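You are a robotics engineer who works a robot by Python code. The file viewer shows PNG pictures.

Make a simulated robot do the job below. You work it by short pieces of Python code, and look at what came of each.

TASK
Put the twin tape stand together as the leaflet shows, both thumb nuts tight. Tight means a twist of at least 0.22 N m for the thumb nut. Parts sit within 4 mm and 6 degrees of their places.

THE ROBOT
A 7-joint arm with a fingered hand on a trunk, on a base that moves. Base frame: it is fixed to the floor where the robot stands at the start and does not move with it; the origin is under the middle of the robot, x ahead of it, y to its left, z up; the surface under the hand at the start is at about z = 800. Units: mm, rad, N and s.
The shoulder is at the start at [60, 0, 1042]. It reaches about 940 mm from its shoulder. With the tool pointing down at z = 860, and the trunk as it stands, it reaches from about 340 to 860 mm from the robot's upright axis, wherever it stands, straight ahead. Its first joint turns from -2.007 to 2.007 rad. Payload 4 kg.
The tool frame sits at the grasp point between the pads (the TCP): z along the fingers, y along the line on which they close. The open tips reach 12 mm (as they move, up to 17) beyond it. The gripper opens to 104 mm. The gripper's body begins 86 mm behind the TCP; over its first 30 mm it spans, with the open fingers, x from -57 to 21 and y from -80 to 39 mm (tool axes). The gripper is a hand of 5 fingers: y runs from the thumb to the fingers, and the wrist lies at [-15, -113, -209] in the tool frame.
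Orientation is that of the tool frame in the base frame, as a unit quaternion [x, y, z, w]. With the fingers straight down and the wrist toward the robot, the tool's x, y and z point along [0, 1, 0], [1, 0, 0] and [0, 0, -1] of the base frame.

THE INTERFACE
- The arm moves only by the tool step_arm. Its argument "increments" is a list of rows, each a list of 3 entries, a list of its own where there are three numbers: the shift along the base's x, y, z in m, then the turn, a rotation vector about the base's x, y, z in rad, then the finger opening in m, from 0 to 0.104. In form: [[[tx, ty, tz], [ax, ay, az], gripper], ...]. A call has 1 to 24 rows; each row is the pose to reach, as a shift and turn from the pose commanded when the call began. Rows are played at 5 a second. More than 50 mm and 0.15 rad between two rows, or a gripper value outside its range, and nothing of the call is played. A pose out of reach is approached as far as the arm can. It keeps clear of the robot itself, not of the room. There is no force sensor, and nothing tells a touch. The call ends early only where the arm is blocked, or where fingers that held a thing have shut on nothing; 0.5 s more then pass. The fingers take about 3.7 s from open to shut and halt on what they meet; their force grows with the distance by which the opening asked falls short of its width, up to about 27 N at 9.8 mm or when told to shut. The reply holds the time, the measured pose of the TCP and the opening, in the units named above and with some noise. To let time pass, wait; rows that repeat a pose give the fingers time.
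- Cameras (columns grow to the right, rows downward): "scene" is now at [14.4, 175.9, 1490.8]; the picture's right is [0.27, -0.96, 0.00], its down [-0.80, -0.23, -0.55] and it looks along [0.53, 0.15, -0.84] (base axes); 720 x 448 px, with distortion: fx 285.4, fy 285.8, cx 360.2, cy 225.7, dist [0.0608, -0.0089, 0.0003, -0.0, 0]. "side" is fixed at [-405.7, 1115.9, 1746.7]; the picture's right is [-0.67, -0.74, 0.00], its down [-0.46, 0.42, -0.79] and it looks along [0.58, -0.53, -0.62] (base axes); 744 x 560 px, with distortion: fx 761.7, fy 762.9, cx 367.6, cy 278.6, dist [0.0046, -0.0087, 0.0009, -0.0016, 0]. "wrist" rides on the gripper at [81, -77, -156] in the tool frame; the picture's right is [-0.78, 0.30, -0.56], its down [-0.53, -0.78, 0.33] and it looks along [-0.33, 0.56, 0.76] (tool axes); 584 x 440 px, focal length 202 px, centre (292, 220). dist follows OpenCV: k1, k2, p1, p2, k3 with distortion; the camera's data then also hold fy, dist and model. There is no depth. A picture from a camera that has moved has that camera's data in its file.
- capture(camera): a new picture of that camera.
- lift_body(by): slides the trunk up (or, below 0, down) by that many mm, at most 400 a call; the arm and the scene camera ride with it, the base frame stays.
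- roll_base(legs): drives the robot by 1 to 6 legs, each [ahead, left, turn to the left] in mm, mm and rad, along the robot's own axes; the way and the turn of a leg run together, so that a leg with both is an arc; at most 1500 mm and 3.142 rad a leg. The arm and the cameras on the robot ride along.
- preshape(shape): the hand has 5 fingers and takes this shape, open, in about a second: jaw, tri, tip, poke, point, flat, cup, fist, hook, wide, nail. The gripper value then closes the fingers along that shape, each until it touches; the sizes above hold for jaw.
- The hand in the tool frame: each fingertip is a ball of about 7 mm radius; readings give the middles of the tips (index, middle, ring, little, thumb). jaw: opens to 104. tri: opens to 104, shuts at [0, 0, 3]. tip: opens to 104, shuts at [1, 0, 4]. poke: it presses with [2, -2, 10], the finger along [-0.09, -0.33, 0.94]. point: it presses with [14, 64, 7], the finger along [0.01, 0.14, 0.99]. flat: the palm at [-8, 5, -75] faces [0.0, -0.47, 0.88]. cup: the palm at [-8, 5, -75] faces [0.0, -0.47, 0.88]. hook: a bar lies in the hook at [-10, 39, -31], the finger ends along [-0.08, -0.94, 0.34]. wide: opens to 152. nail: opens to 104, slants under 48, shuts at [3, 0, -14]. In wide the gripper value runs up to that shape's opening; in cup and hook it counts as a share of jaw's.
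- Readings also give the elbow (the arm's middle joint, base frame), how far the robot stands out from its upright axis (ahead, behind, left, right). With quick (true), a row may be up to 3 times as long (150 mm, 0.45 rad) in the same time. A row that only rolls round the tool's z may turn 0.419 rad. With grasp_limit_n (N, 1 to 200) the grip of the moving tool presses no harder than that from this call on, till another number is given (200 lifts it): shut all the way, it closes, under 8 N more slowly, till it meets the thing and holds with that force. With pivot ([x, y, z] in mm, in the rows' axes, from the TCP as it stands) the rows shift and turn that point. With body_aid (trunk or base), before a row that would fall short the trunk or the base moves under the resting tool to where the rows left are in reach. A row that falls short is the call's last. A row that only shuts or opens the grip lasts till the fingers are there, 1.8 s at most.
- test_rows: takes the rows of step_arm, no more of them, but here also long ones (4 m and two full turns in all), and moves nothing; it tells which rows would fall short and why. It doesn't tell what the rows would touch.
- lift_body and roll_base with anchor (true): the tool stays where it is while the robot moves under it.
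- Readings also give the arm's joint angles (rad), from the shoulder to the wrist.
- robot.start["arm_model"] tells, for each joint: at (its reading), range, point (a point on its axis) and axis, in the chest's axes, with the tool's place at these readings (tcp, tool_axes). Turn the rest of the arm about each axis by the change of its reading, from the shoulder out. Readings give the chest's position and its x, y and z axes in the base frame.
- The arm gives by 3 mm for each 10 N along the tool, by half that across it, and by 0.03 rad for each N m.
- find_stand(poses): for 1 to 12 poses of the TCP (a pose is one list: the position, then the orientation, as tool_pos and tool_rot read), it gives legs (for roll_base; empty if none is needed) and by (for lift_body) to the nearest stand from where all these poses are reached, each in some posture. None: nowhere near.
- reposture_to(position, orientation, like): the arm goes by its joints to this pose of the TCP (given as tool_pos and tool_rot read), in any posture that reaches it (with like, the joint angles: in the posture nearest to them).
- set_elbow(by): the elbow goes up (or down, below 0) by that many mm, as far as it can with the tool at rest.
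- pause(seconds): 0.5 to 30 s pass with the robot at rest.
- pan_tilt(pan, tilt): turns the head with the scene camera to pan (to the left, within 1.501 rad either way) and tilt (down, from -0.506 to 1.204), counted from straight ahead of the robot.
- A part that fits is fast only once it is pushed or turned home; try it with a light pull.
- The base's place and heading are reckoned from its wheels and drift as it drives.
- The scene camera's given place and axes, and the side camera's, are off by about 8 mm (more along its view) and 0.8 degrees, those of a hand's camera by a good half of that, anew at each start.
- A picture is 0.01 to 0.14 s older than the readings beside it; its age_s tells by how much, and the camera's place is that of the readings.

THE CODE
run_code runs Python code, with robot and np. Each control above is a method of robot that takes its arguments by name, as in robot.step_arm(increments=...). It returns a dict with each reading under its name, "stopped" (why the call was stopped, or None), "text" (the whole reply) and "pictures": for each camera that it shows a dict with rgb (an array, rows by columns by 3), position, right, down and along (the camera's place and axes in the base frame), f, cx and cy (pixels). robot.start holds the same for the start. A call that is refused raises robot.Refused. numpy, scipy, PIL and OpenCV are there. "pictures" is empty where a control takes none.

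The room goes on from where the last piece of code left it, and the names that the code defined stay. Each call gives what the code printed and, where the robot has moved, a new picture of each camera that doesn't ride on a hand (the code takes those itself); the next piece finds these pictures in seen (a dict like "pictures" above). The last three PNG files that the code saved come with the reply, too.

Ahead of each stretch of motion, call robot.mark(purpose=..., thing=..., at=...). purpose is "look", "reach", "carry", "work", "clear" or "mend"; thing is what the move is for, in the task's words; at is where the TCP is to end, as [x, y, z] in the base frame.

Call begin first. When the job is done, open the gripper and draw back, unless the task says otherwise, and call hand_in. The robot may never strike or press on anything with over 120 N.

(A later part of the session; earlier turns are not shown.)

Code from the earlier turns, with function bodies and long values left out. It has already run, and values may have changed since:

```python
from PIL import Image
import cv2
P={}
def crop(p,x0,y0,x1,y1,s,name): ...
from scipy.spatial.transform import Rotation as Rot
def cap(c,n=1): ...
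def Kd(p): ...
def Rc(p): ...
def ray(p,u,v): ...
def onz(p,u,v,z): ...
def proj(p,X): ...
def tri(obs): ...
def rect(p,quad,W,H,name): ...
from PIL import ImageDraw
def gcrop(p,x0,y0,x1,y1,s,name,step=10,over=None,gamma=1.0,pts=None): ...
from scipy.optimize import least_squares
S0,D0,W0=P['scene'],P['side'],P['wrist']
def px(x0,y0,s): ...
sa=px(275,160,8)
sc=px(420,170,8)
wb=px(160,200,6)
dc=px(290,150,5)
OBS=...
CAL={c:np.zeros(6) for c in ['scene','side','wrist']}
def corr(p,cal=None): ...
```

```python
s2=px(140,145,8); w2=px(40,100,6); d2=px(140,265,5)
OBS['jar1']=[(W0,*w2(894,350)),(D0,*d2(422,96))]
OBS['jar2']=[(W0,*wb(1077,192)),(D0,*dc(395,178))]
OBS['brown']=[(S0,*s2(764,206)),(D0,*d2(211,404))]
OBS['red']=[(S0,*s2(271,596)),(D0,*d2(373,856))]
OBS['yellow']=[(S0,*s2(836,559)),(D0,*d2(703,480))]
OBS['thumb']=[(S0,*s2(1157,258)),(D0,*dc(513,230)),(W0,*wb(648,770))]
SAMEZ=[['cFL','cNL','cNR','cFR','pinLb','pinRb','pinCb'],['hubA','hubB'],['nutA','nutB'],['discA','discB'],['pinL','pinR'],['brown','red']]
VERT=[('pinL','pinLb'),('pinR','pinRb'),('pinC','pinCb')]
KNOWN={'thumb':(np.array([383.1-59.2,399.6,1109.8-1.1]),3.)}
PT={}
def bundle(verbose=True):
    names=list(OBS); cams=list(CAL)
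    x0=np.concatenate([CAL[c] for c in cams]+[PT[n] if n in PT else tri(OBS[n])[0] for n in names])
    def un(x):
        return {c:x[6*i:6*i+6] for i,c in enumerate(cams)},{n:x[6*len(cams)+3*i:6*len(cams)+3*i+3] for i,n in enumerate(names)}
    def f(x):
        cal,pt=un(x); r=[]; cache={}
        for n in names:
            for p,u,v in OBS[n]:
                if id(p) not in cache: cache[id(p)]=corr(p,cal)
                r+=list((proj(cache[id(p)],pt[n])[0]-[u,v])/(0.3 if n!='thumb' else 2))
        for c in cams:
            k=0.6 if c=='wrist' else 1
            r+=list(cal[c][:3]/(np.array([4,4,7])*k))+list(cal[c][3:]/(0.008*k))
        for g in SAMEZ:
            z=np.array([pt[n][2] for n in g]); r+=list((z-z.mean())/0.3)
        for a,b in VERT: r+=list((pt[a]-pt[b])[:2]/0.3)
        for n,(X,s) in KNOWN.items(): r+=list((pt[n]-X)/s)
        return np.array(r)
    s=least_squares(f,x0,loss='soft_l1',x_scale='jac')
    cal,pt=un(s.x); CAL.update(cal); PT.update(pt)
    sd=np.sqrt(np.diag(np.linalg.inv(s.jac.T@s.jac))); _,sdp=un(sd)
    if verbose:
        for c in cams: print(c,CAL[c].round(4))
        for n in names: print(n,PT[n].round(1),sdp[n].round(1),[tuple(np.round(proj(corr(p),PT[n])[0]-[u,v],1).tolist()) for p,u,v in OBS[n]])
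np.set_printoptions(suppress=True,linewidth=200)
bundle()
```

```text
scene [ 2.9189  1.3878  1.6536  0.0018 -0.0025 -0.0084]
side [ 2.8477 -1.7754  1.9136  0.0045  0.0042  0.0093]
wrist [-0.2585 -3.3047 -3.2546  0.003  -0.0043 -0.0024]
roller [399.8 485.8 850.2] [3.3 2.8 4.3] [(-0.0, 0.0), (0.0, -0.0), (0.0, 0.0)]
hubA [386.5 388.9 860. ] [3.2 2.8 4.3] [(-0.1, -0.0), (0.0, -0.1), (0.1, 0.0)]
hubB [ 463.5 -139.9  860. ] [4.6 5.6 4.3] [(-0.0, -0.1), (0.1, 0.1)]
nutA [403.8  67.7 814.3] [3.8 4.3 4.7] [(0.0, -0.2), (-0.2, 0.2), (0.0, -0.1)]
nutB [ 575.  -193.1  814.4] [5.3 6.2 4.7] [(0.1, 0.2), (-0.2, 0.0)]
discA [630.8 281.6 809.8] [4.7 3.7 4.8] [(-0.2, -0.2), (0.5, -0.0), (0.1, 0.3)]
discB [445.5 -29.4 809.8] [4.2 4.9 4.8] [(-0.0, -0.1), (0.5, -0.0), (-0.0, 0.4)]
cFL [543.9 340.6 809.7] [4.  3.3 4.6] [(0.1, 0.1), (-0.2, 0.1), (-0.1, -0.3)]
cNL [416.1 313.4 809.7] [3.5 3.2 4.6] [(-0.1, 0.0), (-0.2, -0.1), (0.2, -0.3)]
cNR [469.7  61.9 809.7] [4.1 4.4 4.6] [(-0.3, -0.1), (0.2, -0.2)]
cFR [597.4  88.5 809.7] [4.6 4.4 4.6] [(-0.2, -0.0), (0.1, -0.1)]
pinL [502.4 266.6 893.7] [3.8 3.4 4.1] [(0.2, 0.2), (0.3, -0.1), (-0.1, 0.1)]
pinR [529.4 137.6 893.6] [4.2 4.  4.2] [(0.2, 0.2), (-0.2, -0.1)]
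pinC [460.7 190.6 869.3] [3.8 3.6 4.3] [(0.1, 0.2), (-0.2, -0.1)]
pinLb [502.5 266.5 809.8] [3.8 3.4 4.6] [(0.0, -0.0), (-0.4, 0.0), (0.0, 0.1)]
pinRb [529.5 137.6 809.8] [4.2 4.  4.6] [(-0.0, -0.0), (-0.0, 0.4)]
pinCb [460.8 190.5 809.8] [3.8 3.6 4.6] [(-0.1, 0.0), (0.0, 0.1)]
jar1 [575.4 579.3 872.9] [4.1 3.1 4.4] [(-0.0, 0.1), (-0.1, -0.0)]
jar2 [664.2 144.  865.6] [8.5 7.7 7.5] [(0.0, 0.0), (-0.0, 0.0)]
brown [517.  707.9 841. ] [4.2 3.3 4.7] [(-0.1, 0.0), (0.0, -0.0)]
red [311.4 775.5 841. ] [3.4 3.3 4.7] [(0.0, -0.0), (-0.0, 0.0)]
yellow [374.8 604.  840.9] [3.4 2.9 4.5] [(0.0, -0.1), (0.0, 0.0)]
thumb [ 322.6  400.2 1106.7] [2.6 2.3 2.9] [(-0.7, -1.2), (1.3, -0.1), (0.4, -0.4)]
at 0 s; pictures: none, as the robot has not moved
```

```python
def Rtool(yaw,pitch=0,roll=0):
    R0=np.array([[0,1,0],[1,0,0],[0,0,-1.]]).T
    return Rot.from_euler('z',yaw,degrees=True)*Rot.from_matrix(R0)*Rot.from_euler('xy',[pitch,roll],degrees=True)
def pose(p,yaw): return list(map(float,p))+list(map(float,Rtool(yaw).as_quat()))
cs,cd=corr(S0),corr(D0)
print('edge',[onz(cs,*q,798).round() for q in [(131,261),sa(0,857),sa(1440,920),sc(880,903)]], onz(cd,567,190,798).round(), onz(cd,217,542,798).round())
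print('right edge',onz(cd,*dc(1100,95),798).round())
for n,o in {'boxNL_b':[(cs,*sc(377,475)),(cd,*dc(852,322))],'boxNL_t':[(cs,*sc(468,328)),(cd,*dc(873,145))],'flapL':[(cs,*sc(412,207)),(cd,*dc(826,68))],'boxNR_t':[(cs,*sc(885,370)),(cd,*dc(1038,45))]}.items(): print(n,tri(o))
print('box NR bottom',onz(cs,*sc(765,528),798).round(),'FL bottom',onz(cd,*dc(586,192),798).round())
print('leaflet bottoms',[onz(cd,*q,798).round() for q in [(107,372),(271,256),(290,242)]])
poses=[pose([400,486,835],12),pose([386,389,835],12),pose([463,-140,835],0),pose([575,-193,810],0),pose([404,68,810],0),pose([631,282,810],12),pose([517,708,825],30),pose([311,775,825],40),pose([502,266,950],12)]
print(robot.find_stand(poses=poses))
```

```text
edge [array([188., 838., 798.]), array([267., 476., 798.]), array([369.,  18., 798.]), array([ 397., -162.,  798.])] [ 420. -267.  798.] [182. 860. 798.]
right edge [ 575. -242.  798.]
boxNL_b (array([519.03460458,  -2.62996481, 797.51426912]), [array([-0., -0.]), array([0., 0.])])
boxNL_t (array([516.54760334,  -2.96935005, 890.03791567]), [array([-0. , -0.2]), array([0.2, 0.2])])
flapL (array([518.30877198,  30.01438972, 939.34561493]), [array([ 0. , -0.4]), array([0.3, 0.4])])
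boxNR_t (array([ 531.38041108, -127.83629782,  888.42498282]), [array([-0.1,  0.7]), array([-0.5, -0.6])])
box NR bottom [ 531. -132.  798.] FL bottom [677.  11. 798.]
leaflet bottoms [array([588., 820., 798.]), array([672., 409., 798.]), array([685., 350., 798.])]
{'stopped': None, 'text': 'legs: [[75.0, 150.0, 0.0]]\nby: 100.0', 'legs': [[75.0, 150.0, 0.0]], 'by': 100.0, 'pictures': {}}
at 0 s; pictures: scene, side
```

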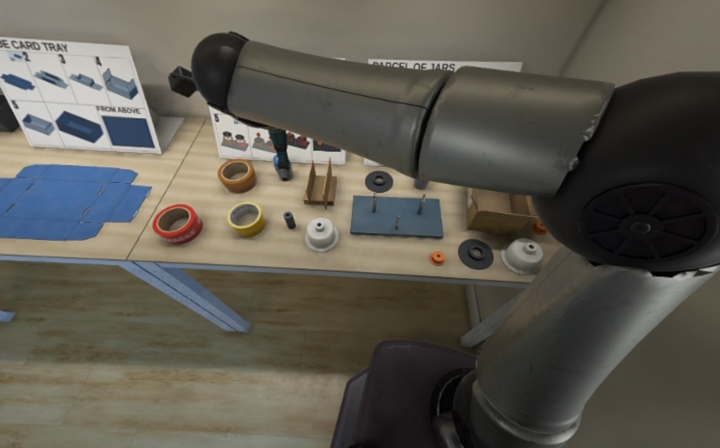

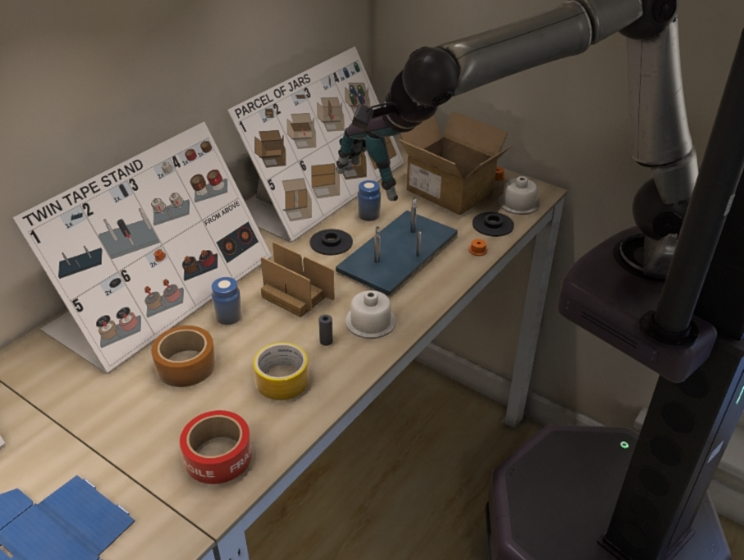

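```python
AM=robot.start['arm_model']
q0=np.array(AM['at']);RG=np.array(AM['range']);AP=np.array(AM['point']);AX=np.array(AM['axis']);AX/=np.linalg.norm(AX,axis=1)[:,None]
def rodr(a,t):
    K=np.array([[0,-a[2],a[1]],[a[2],0,-a[0]],[-a[1],a[0],0]]);return np.eye(3)+np.sin(t)*K+(1-np.cos(t))*K@K
def fk(q):
    R=np.eye(3);t=np.zeros(3);pts=[];axs=[]
    for i in range(7):
        pts.append(R@AP[i]+t);axs.append(R@AX[i])
        Ri=rodr(AX[i],q[i]-q0[i]); t=t+R@(AP[i]-Ri@AP[i]); R=R@Ri
    return R@np.array(AM['tcp'])+t,R@np.array(AM['tool_axes']).T,np.array(pts),np.array(axs)
def ik(p,R,q,chest,it=40):
    q=q.copy();mid=RG.mean(1);hw=(RG[:,1]-RG[:,0])/2
    for k in range(it):
        t,Rr,pts,axs=fk(q)
        e=np.r_[(np.array(p)-chest-t)/300,Rot.from_matrix(R@Rr.T).as_rotvec()]
        J=np.vstack([np.cross(axs,t-pts).T/300,axs.T])
        Jp=J.T@np.linalg.inv(J@J.T+1e-3*np.eye(6))
        g=-((q-mid)/hw)**5*(0.1 if k<it-8 else 0)
        dq=Jp@e+(np.eye(7)-Jp@J)@g
        dq*=min(1,0.3/np.abs(dq).max()); q=np.clip(q+dq,RG[:,0],RG[:,1])
    return q,np.linalg.norm(e)
T={'roller':([400,486,838],20),'pinC':([461,191,850],12),'hubA':([386,389,835],12),'hubB':([463,-140,835],0),'nutB':([575,-193,810],30),'nutA':([404,68,810],0),'discA':([631,282,810],12),'brown':([517,708,825],30),'red':([311,775,825],40),'pinL':([502,266,950],12)}
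for chest in [(0,0,1041),(0,150,1041),(-40,200,1041),(0,150,1150)]:
    print(chest)
    for n,(p,y) in T.items():
        q,e=ik(p,Rtool(y).as_matrix(),q0,np.array(chest)); print('  ',n,q.round(2),round(e,3),(fk(q)[2][3]+chest).round())
```

```text
(0, 0, 1041)
   roller [-0.74  0.84  0.48  1.56 -1.38  0.72  1.71] 0.0 [ 251.  173. 1276.]
   pinC [-0.14  0.47  0.39  2.15 -1.88  0.32  2.02] 0.0 [ 216.   21. 1353.]
   hubA [-0.68  0.67  0.42  1.87 -1.47  0.68  1.99] 0.0 [ 228.  135. 1316.]
   hubB [ 0.67  0.49  0.21  2.17 -1.21 -0.22  0.75] 0.0 [ 188. -104. 1350.]
   nutB [ 1.08  1.02  0.8   1.55 -0.14  0.47 -1.08] 0.0 [ 200. -265. 1224.]
   nutA [ 0.52  0.61  0.81  2.45 -2.32  0.64  2.3 ] 0.0 [ 233. -102. 1328.]
   discA [-0.25  0.93  0.37  1.44 -1.28  0.41  1.28] 0.0 [ 331.   66. 1251.]
   brown [-1.2   1.73  0.82  0.03 -1.05  1.11  0.37] 0.643 [185. 320. 987.]
   red [-1.35  1.61  0.79  0.03 -1.18  1.07  0.68] 0.575 [ 136.  339. 1029.]
   pinL [-0.15  0.42  0.55  1.84 -1.02  0.53  1.19] 0.0 [ 199.   19. 1361.]
(0, 150, 1041)
   roller [-0.54  0.58  0.4   2.02 -1.67  0.49  1.98] 0.0 [ 224.  246. 1334.]
   pinC [-0.35  0.4  -0.37  2.27 -0.99 -0.28  0.9 ] 0.0 [ 186.  194. 1364.]
   hubA [-0.31  0.48  0.48  2.26 -1.88  0.52  2.24] 0.0 [ 212.  198. 1352.]
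   hubB [ 0.13  0.87 -0.91  1.86  1.69  0.99 -1.97] 0.0 [ 325.  115. 1266.]
   nutB [ 0.7   1.05 -0.13  1.13  0.92  0.99 -1.82] 0.0 [ 291.  -47. 1216.]
   nutA [ 0.14  0.47 -0.27  2.41 -0.77 -0.47  0.48] 0.0 [ 216.  126. 1353.]
   discA [ 0.    0.81  0.28  1.65 -1.3   0.16  1.16] 0.0 [ 313.  148. 1282.]
   brown [-0.65  1.15  0.6   1.01 -1.23  0.7   1.08] 0.0 [ 313.  342. 1183.]
   red [-0.92  1.05  0.6   1.24 -1.38  0.75  1.4 ] 0.0 [ 242.  391. 1215.]
   pinL [ 0.24  0.25  0.53  2.05 -0.56  0.27  0.52] 0.0 [ 142.  127. 1381.]
(-40, 200, 1041)
   roller [-0.38  0.57  0.38  2.04 -1.79  0.38  1.96] 0.0 [ 193.  267. 1337.]
   pinC [ 0.35  0.46  0.25  2.14 -1.14 -0.12  0.8 ] 0.0 [ 165.  144. 1354.]
   hubA [-0.05  0.5   0.54  2.25 -2.04  0.45  2.19] 0.0 [ 186.  205. 1349.]
   hubB [ 0.48  0.82 -0.48  1.62  1.39  0.77 -1.82] 0.0 [ 246.   81. 1281.]
   nutB [ 0.76  1.24 -0.05  0.72  0.76  1.11 -1.63] 0.0 [ 258.  -31. 1153.]
   nutA [ 0.4   0.53 -0.1   2.23 -1.02 -0.39  0.61] 0.0 [ 182.  129. 1343.]
   discA [ 0.24  0.92  0.49  1.52 -1.14  0.25  0.79] 0.0 [ 289.  132. 1254.]
   brown [-0.53  1.12  0.59  1.09 -1.21  0.63  1.01] 0.0 [ 290.  358. 1194.]
   red [-0.81  0.97  0.56  1.39 -1.4   0.64  1.42] 0.0 [ 218.  407. 1239.]
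   pinL [ 0.41  0.34  0.57  1.95 -0.38  0.28  0.2 ] 0.0 [ 126.  151. 1371.]
(0, 150, 1150)
   roller [-0.4   0.96  0.55  1.97 -2.15  0.72  2.31] 0.0 [ 323.  261. 1351.]
   pinC [ 0.8   1.08  0.88  2.23 -2.55  0.65  1.83] 0.0 [ 275.  -73. 1315.]
   hubA [-0.11  0.99  0.67  2.2  -2.31  0.9   2.42] 0.0 [ 350.  181. 1342.]
   hubB [ 0.72  0.92 -0.11  1.81 -1.41 -0.52  0.76] 0.0 [ 269.  -34. 1363.]
   nutB [ 1.26  1.59  1.17  1.05 -0.78  0.81 -1.1 ] 0.0 [ 165. -185. 1141.]
   nutA [ 1.31  1.32  0.88  2.31 -2.74  0.73  1.63] 0.0 [ 145. -180. 1236.]
   discA [ 0.17  1.14  0.52  1.58 -2.15  0.35  1.78] 0.0 [ 372.   93. 1297.]
   brown [-0.71  1.34  0.5   0.95 -1.35  0.58  1.23] 0.0 [ 319.  369. 1230.]
   red [-0.99  1.24  0.48  1.18 -1.53  0.63  1.6 ] 0.0 [ 239.  426. 1263.]
   pinL [ 0.27  0.57  0.59  2.11 -2.02  0.29  1.87] 0.0 [ 240.   97. 1445.]
at 0 s; pictures: none, as the robot has not moved
```

```python
cw=corr(W0)
for n,o in {'rackNLb':[(cs,*sa(236,352)),(cd,*d2(803,258)),(cw,*wb(252,180))],'card1Nt':[(cd,*d2(850,73)),(cw,*wb(340,160))],'card2Nt':[(cd,*dc(216,600)),(cw,*wb(482,247))],'card2Nb':[(cd,*dc(219,747)),(cw,*wb(415,292)),(cs,*sa(406,400))]}.items(): print(n,tri(o))
robot.mark(purpose='reach',thing='roller',at=[400,486,838])
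r=robot.preshape(shape='tri'); print(r['text'])
D=cap('side',3);W=cap('wrist',3)
gcrop(D,320,40,480,220,6,'a.png',gamma=.7)
crop(W,0,0,584,440,2,'b.png')
```

```text
rackNLb (array([483.71142634, 479.02553582, 795.90737225]), [array([ 0., -0.]), array([0.2, 0. ]), array([-0.1, -0.2])])
card1Nt (array([471.61772482, 461.16805877, 882.74115959]), [array([0.3, 0.1]), array([-0. , -0.3])])
card2Nt (array([472.92861472, 405.3692774 , 875.54875535]), [array([0.2, 0. ]), array([-0. , -0.2])])
card2Nb (array([472.85555234, 406.22130797, 804.90388676]), [array([ 0.2, -0.1]), array([-0.1, -0.2]), array([-0. ,  0.1])])
t: 0.9
tool_pos: [383.3, 399.8, 1110.1]
tool_rot: [0.707, 0.707, -0.001, 0.0]
width: 102.1
shape: tri
fingertips: [[8.4, 57.8, 2.7], [-8.9, 58.0, 4.2], [-25.3, -8.5, -49.7], [-35.7, -9.4, -54.4], [-0.3, -59.2, 1.1]]
joint angles: [-0.524, 0.328, 0.712, 1.473, -0.857, 1.253, 1.398]
elbow: [160.7, 53.6, 1371.6]
trunk travel left (down, up): [-622.0, 368.0]
robot x, y, heading: [-4.4, -0.7, 0.001]
stands out: [460.0, 276.0, 431.0, 276.0]
chest position: [-0.8, 2.0, 1040.8]
chest axes: [[1.0, 0.0, -0.0008], [0.0, 1.0, -0.0017], [0.0008, 0.0017, 1.0]]
head pan, tilt: [0.274, 0.99]
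at 1 s; pictures: scene, side, a.png, b.png
```

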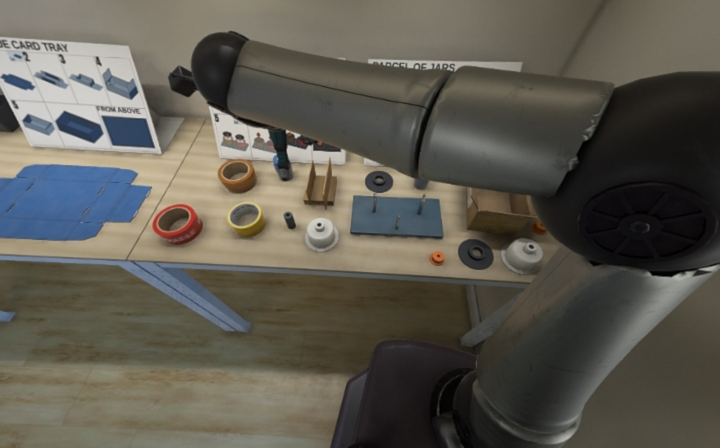

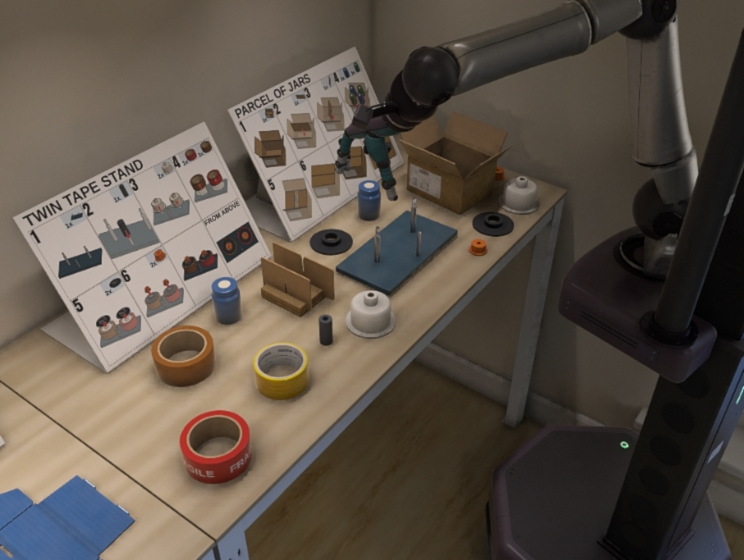

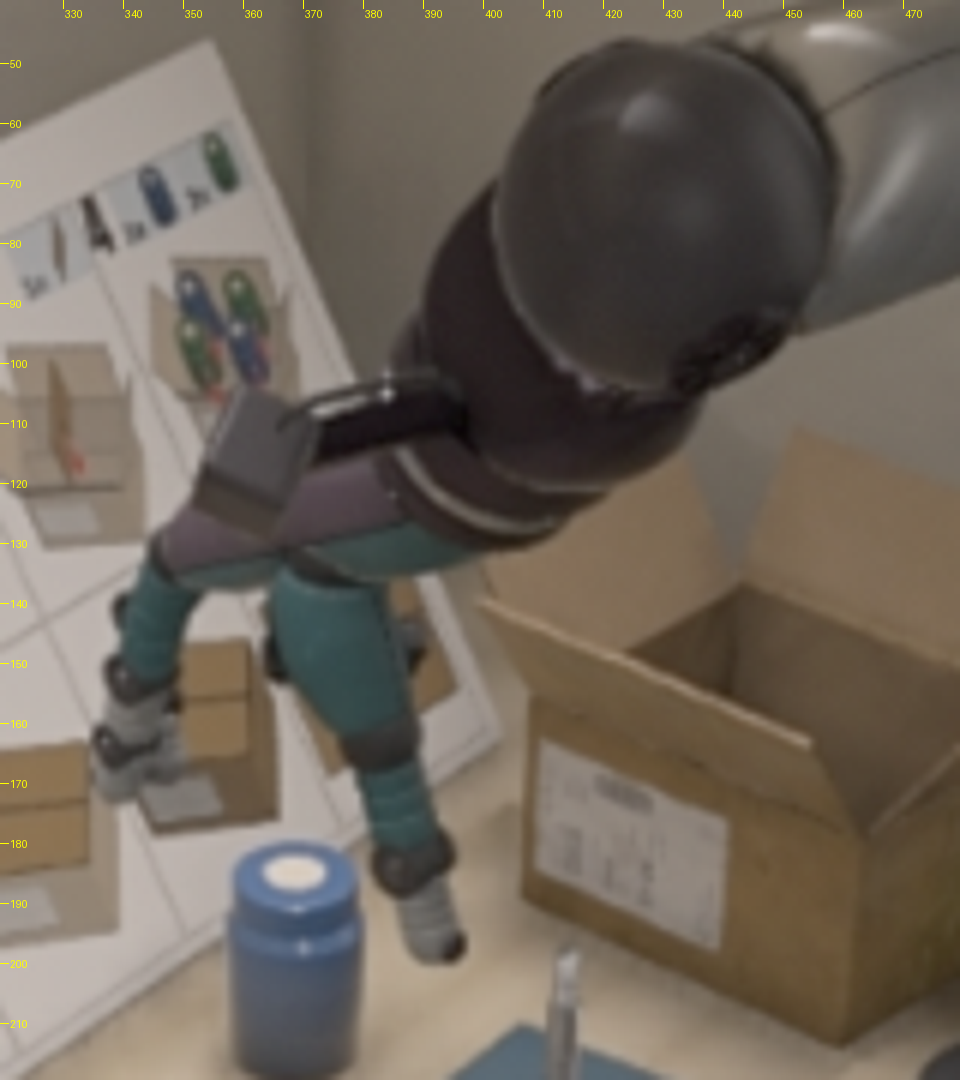

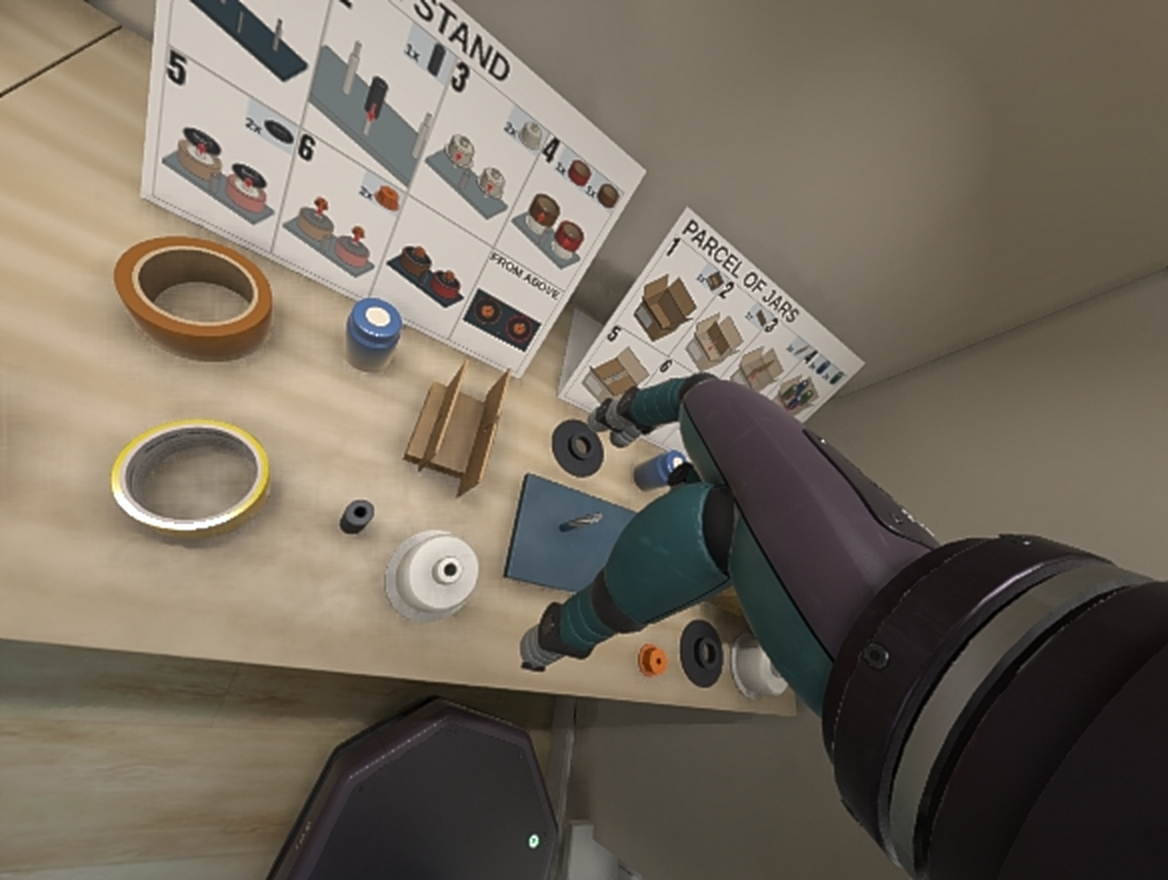

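```python
def meas(n=4):
    ps=[];qs=[]
    for i in range(n):
        r=robot.capture(camera='wrist'); ps.append(r['tool_pos']); qs.append(r['tool_rot'])
    return np.mean(ps,0),Rot.from_quat(qs).mean()
def cap(c,n=4):
    L=[robot.capture(camera=c) for i in range(n)]
    p=dict(L[-1]['pictures'][c]); p['cam']=c
    p['img']=np.mean([r['pictures'][c]['rgb'].astype(np.float32) for r in L],0)
    p['rgb']=np.clip(p['img']+.5,0,255).astype(np.uint8)
    for k in ['position','right','down','along']: p[k]=np.mean([r['pictures'][c][k] for r in L],0)
    if 'tool_pos' in L[0]:
        p['tp']=np.mean([r['tool_pos'] for r in L],0); p['tR']=Rot.from_quat([r['tool_rot'] for r in L]).mean()
    p['sd']=np.std([r['pictures'][c]['position'] for r in L],0)
    p['read']={k:v for k,v in L[-1].items() if k not in('pictures','text')}
    return p
W=cap('wrist',6); print(W['sd'],W['read'])
CMD={'p':np.array([383.2,399.9,1110.0]),'R':Rtool(0),'g':104.}
def show(r):
    R=Rot.from_quat(r['tool_rot']).as_matrix()
    print('stopped',r['stopped'],'| t',r['t'],'pos',r['tool_pos'],'cmd',CMD['p'].round(1),'yaw %.1f'%np.degrees(np.arctan2(R[1,1],R[0,1])),'z',R[:,2].round(3),'w',r['width'],'\n  q',r['joint angles'],'tips',r['fingertips'],'chest',r['chest position'])
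def mkrows(L):
    return [[list(map(float,(np.array(p)-CMD['p'])/1000)),list(map(float,(R*CMD['R'].inv()).as_rotvec())),float(g)/1000] for p,R,g in L]
def play(L,quiet=False,**kw):
    while L:
        part,L=L[:24],L[24:]
        r=robot.step_arm(increments=mkrows(part),**kw)
        CMD.update(p=np.array(part[-1][0],float),R=part[-1][1],g=part[-1][2])
        if r['stopped']:
            print(r['text']); CMD['p']=np.array(r['tool_pos']);CMD['R']=Rot.from_quat(r['tool_rot']); raise RuntimeError('stopped')
    if not quiet: show(r)
    global LAST; LAST=r
    return r
def plan(wps,g=None,v=42,w=0.13,acc=14,blend=40,vend=None,v0=None):
    # wps: list of (pos, Rotation or yaw or None); corners rounded, speed eased
    Ps=[CMD['p']];Rs=[CMD['R']]
    for p,R in wps:
        Ps.append(np.array(p,float)); Rs.append(Rs[-1] if R is None else (R if isinstance(R,Rot) else Rtool(R)))
    k=v/w
    X=np.array([np.r_[p,k*(R*Rs[0].inv()).as_rotvec()] for p,R in zip(Ps,Rs)])
    pts=[X[0]]
    for i in range(1,len(X)-1):
        a,b=X[i-1]-X[i],X[i+1]-X[i]; la,lb=np.linalg.norm(a),np.linalg.norm(b); d=min(blend,la/2,lb/2)
        A,B=X[i]+a*d/la,X[i]+b*d/lb
        pts+=[(1-t)**2*A+2*t*(1-t)*X[i]+t*t*B for t in np.linspace(0,1,12)]
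    pts=np.array(pts+[X[-1]]); s=np.r_[0,np.cumsum(np.linalg.norm(np.diff(pts,axis=0),axis=1))]; S=s[-1]
    n=1
    while True:
        i=np.arange(n); st=np.minimum(v,np.minimum((v0 or acc)+acc*i,(vend or acc)+acc*(n-1-i)))
        if st.sum()>=S: break
        n+=1
    ss=np.cumsum(st)/st.sum()*S
    Y=np.array([np.interp(ss,s,pts[:,j]) for j in range(6)]).T
    g=CMD['g'] if g is None else g
    return [(y[:3],Rot.from_rotvec(y[3:]/k)*Rs[0],g) for y in Y]
def go(wps,g=None,lim=None,**kw):
    return play(plan(wps,g,**kw),**({'grasp_limit_n':lim} if lim else {}))
def test(wps):
    print(robot.test_rows(increments=mkrows([(p,R if isinstance(R,Rot) else Rtool(R),min(CMD['g'],104)) for p,R in wps]))['text'])
test([([400,486,900],15),([400,486,838],15),([400,486,950],15),([461,191,950],12),([461,191,850],12)])
go([([400,486,900],15)],g=46)
W1=cap('wrist',6)
crop(W1,0,0,584,440,2,'b.png')
```

```text
[0. 0. 0.] {'stopped': None, 'taken': ''}
every row is in reach
fingertips at the last pose, as now bent (base frame): [[515.0, 211.0, 848.0], [520.0, 194.0, 847.0], [458.0, 164.0, 901.0], [458.0, 153.0, 907.0], [403.0, 178.0, 849.0]]
stopped None | t 3.8 pos [399.6, 484.9, 899.8] cmd [400. 486. 900.] yaw 14.8 z [-0.001 -0.002 -1.   ] w 45.4 
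  q [-0.691, 0.738, 0.576, 1.541, -1.246, 0.869, 1.628] tips [[8.8, 30.4, 4.4], [-9.0, 30.1, 3.9], [-25.4, -6.6, -55.3], [-37.4, -8.0, -62.2], [-0.4, -32.2, 3.0]] chest [-0.5, 2.4, 1041.1]
at 4 s; pictures: scene, side, b.png
```

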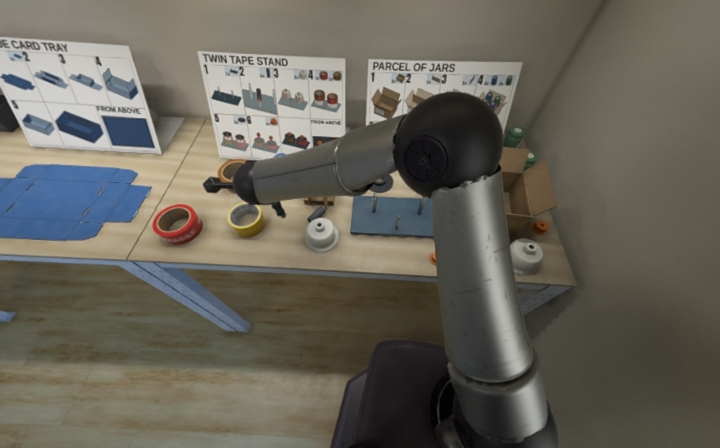

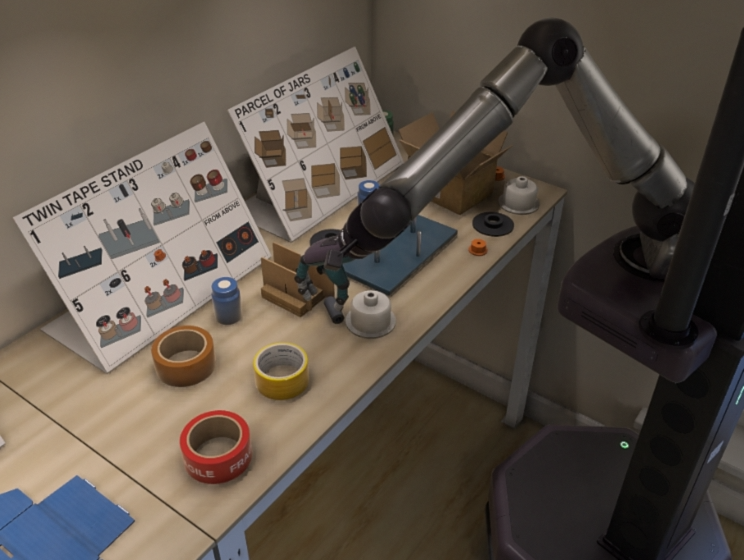

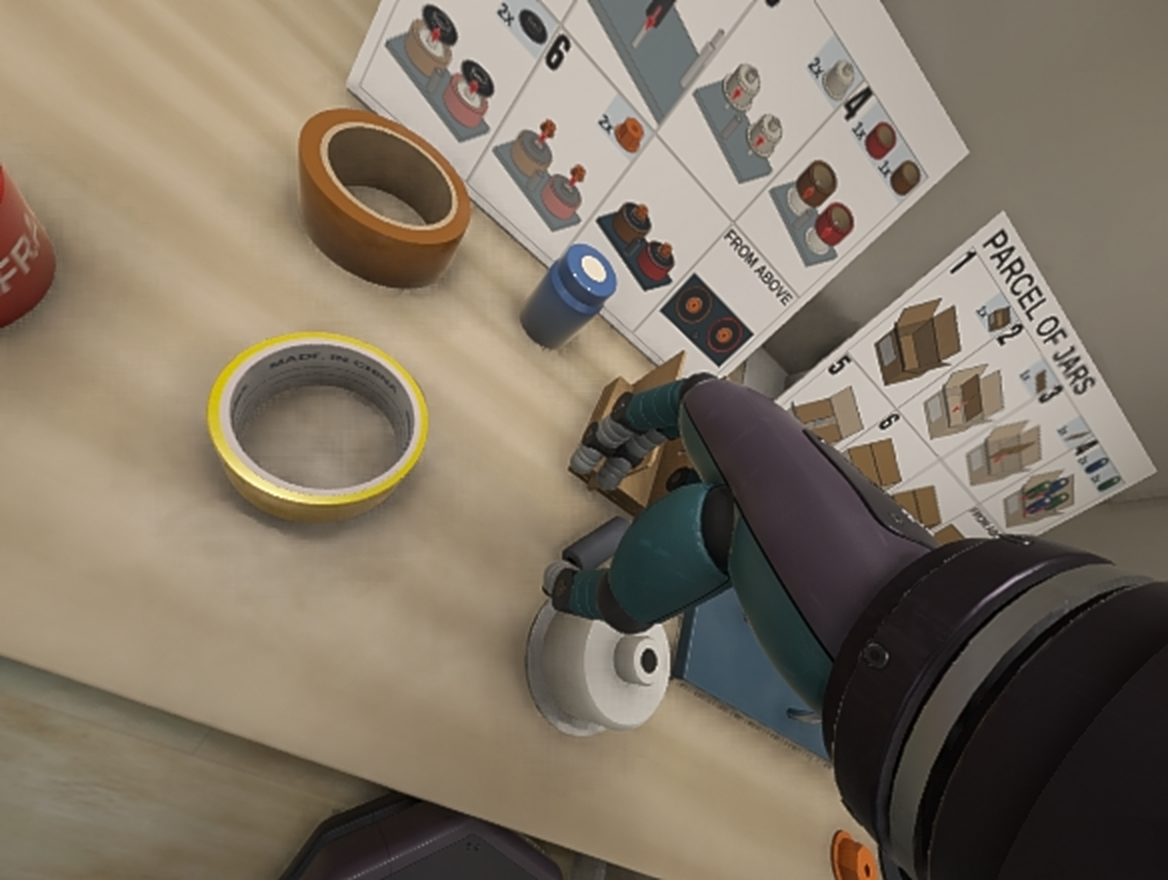

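```python
print(LAST['text'])
S1=cap('scene',6);D1=cap('side',6);W1b=cap('wrist',6)
gcrop(D1,270,220,410,360,7,'a.png',gamma=.8)
gcrop(W1b,240,200,380,380,6,'b.png',gamma=.8)
gcrop(S1,260,180,360,260,10,'c.png',gamma=.8)
print(W1['position'],W1b['position'])
```

```text
t: 3.8
tool_pos: [399.6, 484.9, 899.8]
tool_rot: [0.61, 0.792, -0.001, 0.0]
width: 45.4
shape: tri
fingertips: [[8.8, 30.4, 4.4], [-9.0, 30.1, 3.9], [-25.4, -6.6, -55.3], [-37.4, -8.0, -62.2], [-0.4, -32.2, 3.0]]
joint angles: [-0.691, 0.738, 0.576, 1.541, -1.246, 0.869, 1.628]
elbow: [241.9, 148.8, 1298.9]
joints allow a turn about the tool's z of: [1.745, -2.967]
trunk travel left (down, up): [-622.0, 368.0]
robot x, y, heading: [-4.4, -0.7, 0.001]
stands out: [467.0, 276.0, 519.0, 276.0]
chest position: [-0.5, 2.4, 1041.1]
chest axes: [[1.0, 0.0, -0.0011], [0.0, 1.0, -0.002], [0.0011, 0.002, 1.0]]
head pan, tilt: [0.274, 0.99]
[ 303.4  544.7 1056.7] [ 303.4  544.7 1056.7]
at 4 s; pictures: a.png, b.png, c.png
```

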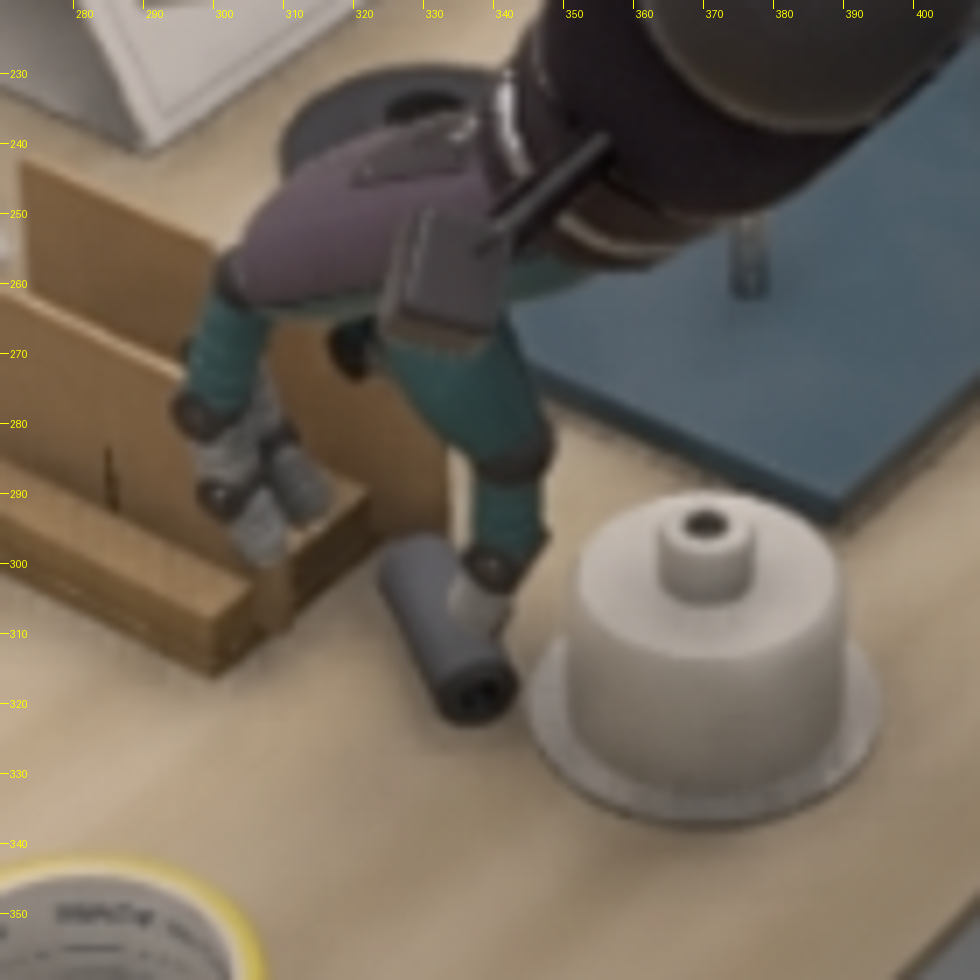

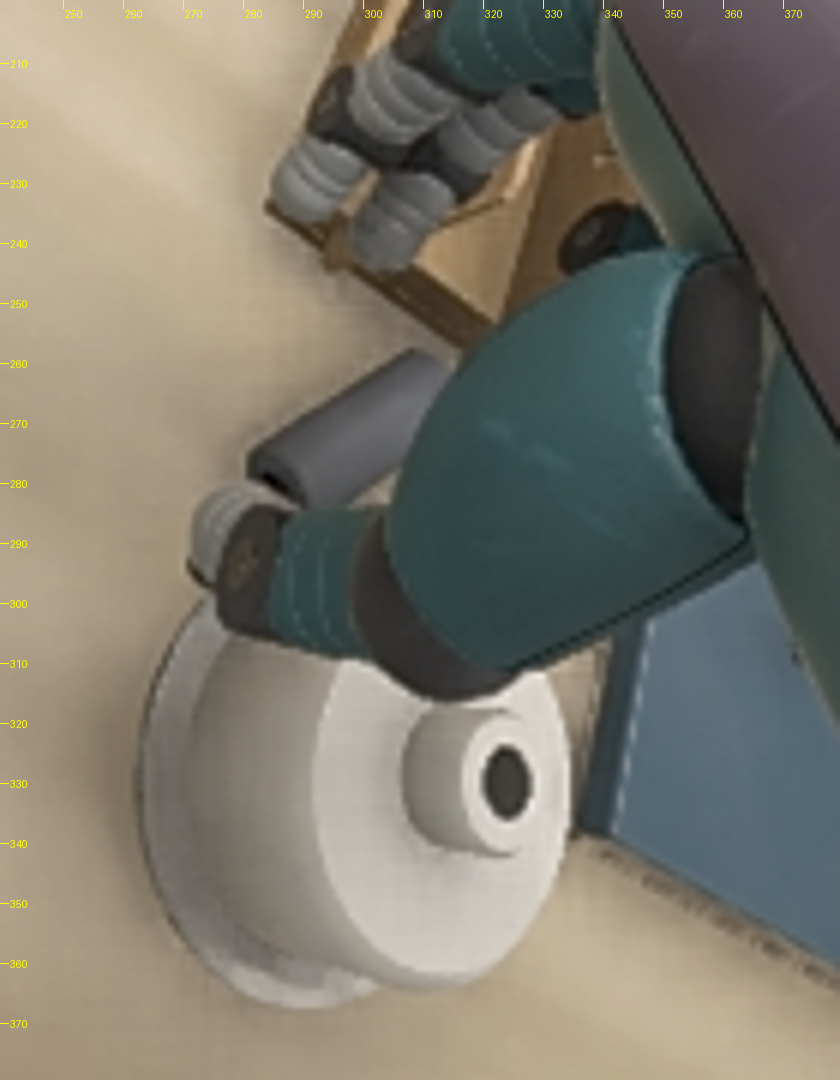

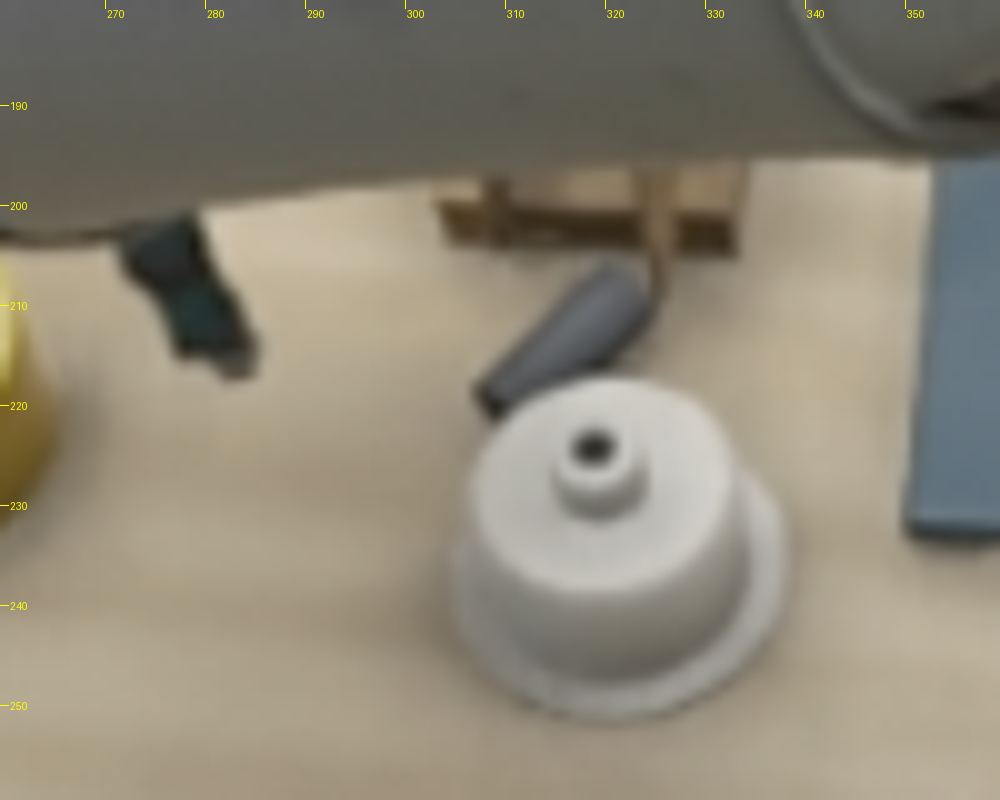

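```python
w1=px(240,200,6); d1=px(270,220,7); s1=px(260,180,10)
for p in (S0,D0,W0): p['img']=p['rgb'].astype(np.float32)
def blob(p,u,v,r,dark=True):
    g=p['img'].mean(2); 
    for it in range(3):
        yy,xx=np.mgrid[int(v-r-1):int(v+r+2),int(u-r-1):int(u+r+2)]
        m=np.hypot(xx-u,yy-v)<=r; a=g[yy,xx]*(-1 if dark else 1)
        lo,hi=np.percentile(a[m],20),a[m].max()
        w=np.clip((a-lo)/(hi-lo)-0.3,0,0.4)*m
        u,v=(w*xx).sum()/w.sum(),(w*yy).sum()/w.sum()
    return u,v
print(w1(506,782),blob(W1,*w1(506,782),7.5))
OBS['hubA'].append((W1,*blob(W1,*w1(506,782),7.5)))
OBS['cNL'].append((W1,*w1(611,833)))
OBS['rackNLb']=[(S0,*sa(236,352)),(D0,*d2(803,258)),(W0,*wb(252,180)),(W1,*w1(263,210))]
gcrop(W1,90,40,350,270,5,'a.png')
for n in ['jar1','brown','yellow','nutA','pinCb','hubA','cNL']: print(n,proj(corr(W1),PT[n]))
gcrop(W1,330,320,460,440,8,'b.png',gamma=.8)
gcrop(S1,480,110,600,300,6,'c.png',gamma=.7)
```

```text
(323.8333333333333, 329.83333333333337) (np.float64(323.98290433878066), np.float64(329.97370072852203))
jar1 [[295.07787045 134.85654407]]
brown [[196.17893376  89.62852251]]
yellow [[165.0253946  207.84060805]]
nutA [[431.13988784 434.29270432]]
pinCb [[392.05169572 355.98326835]]
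hubA [[322.23037673 330.13437214]]
cNL [[339.68427278 338.98954716]]
at 4 s; pictures: a.png, b.png, c.png
```

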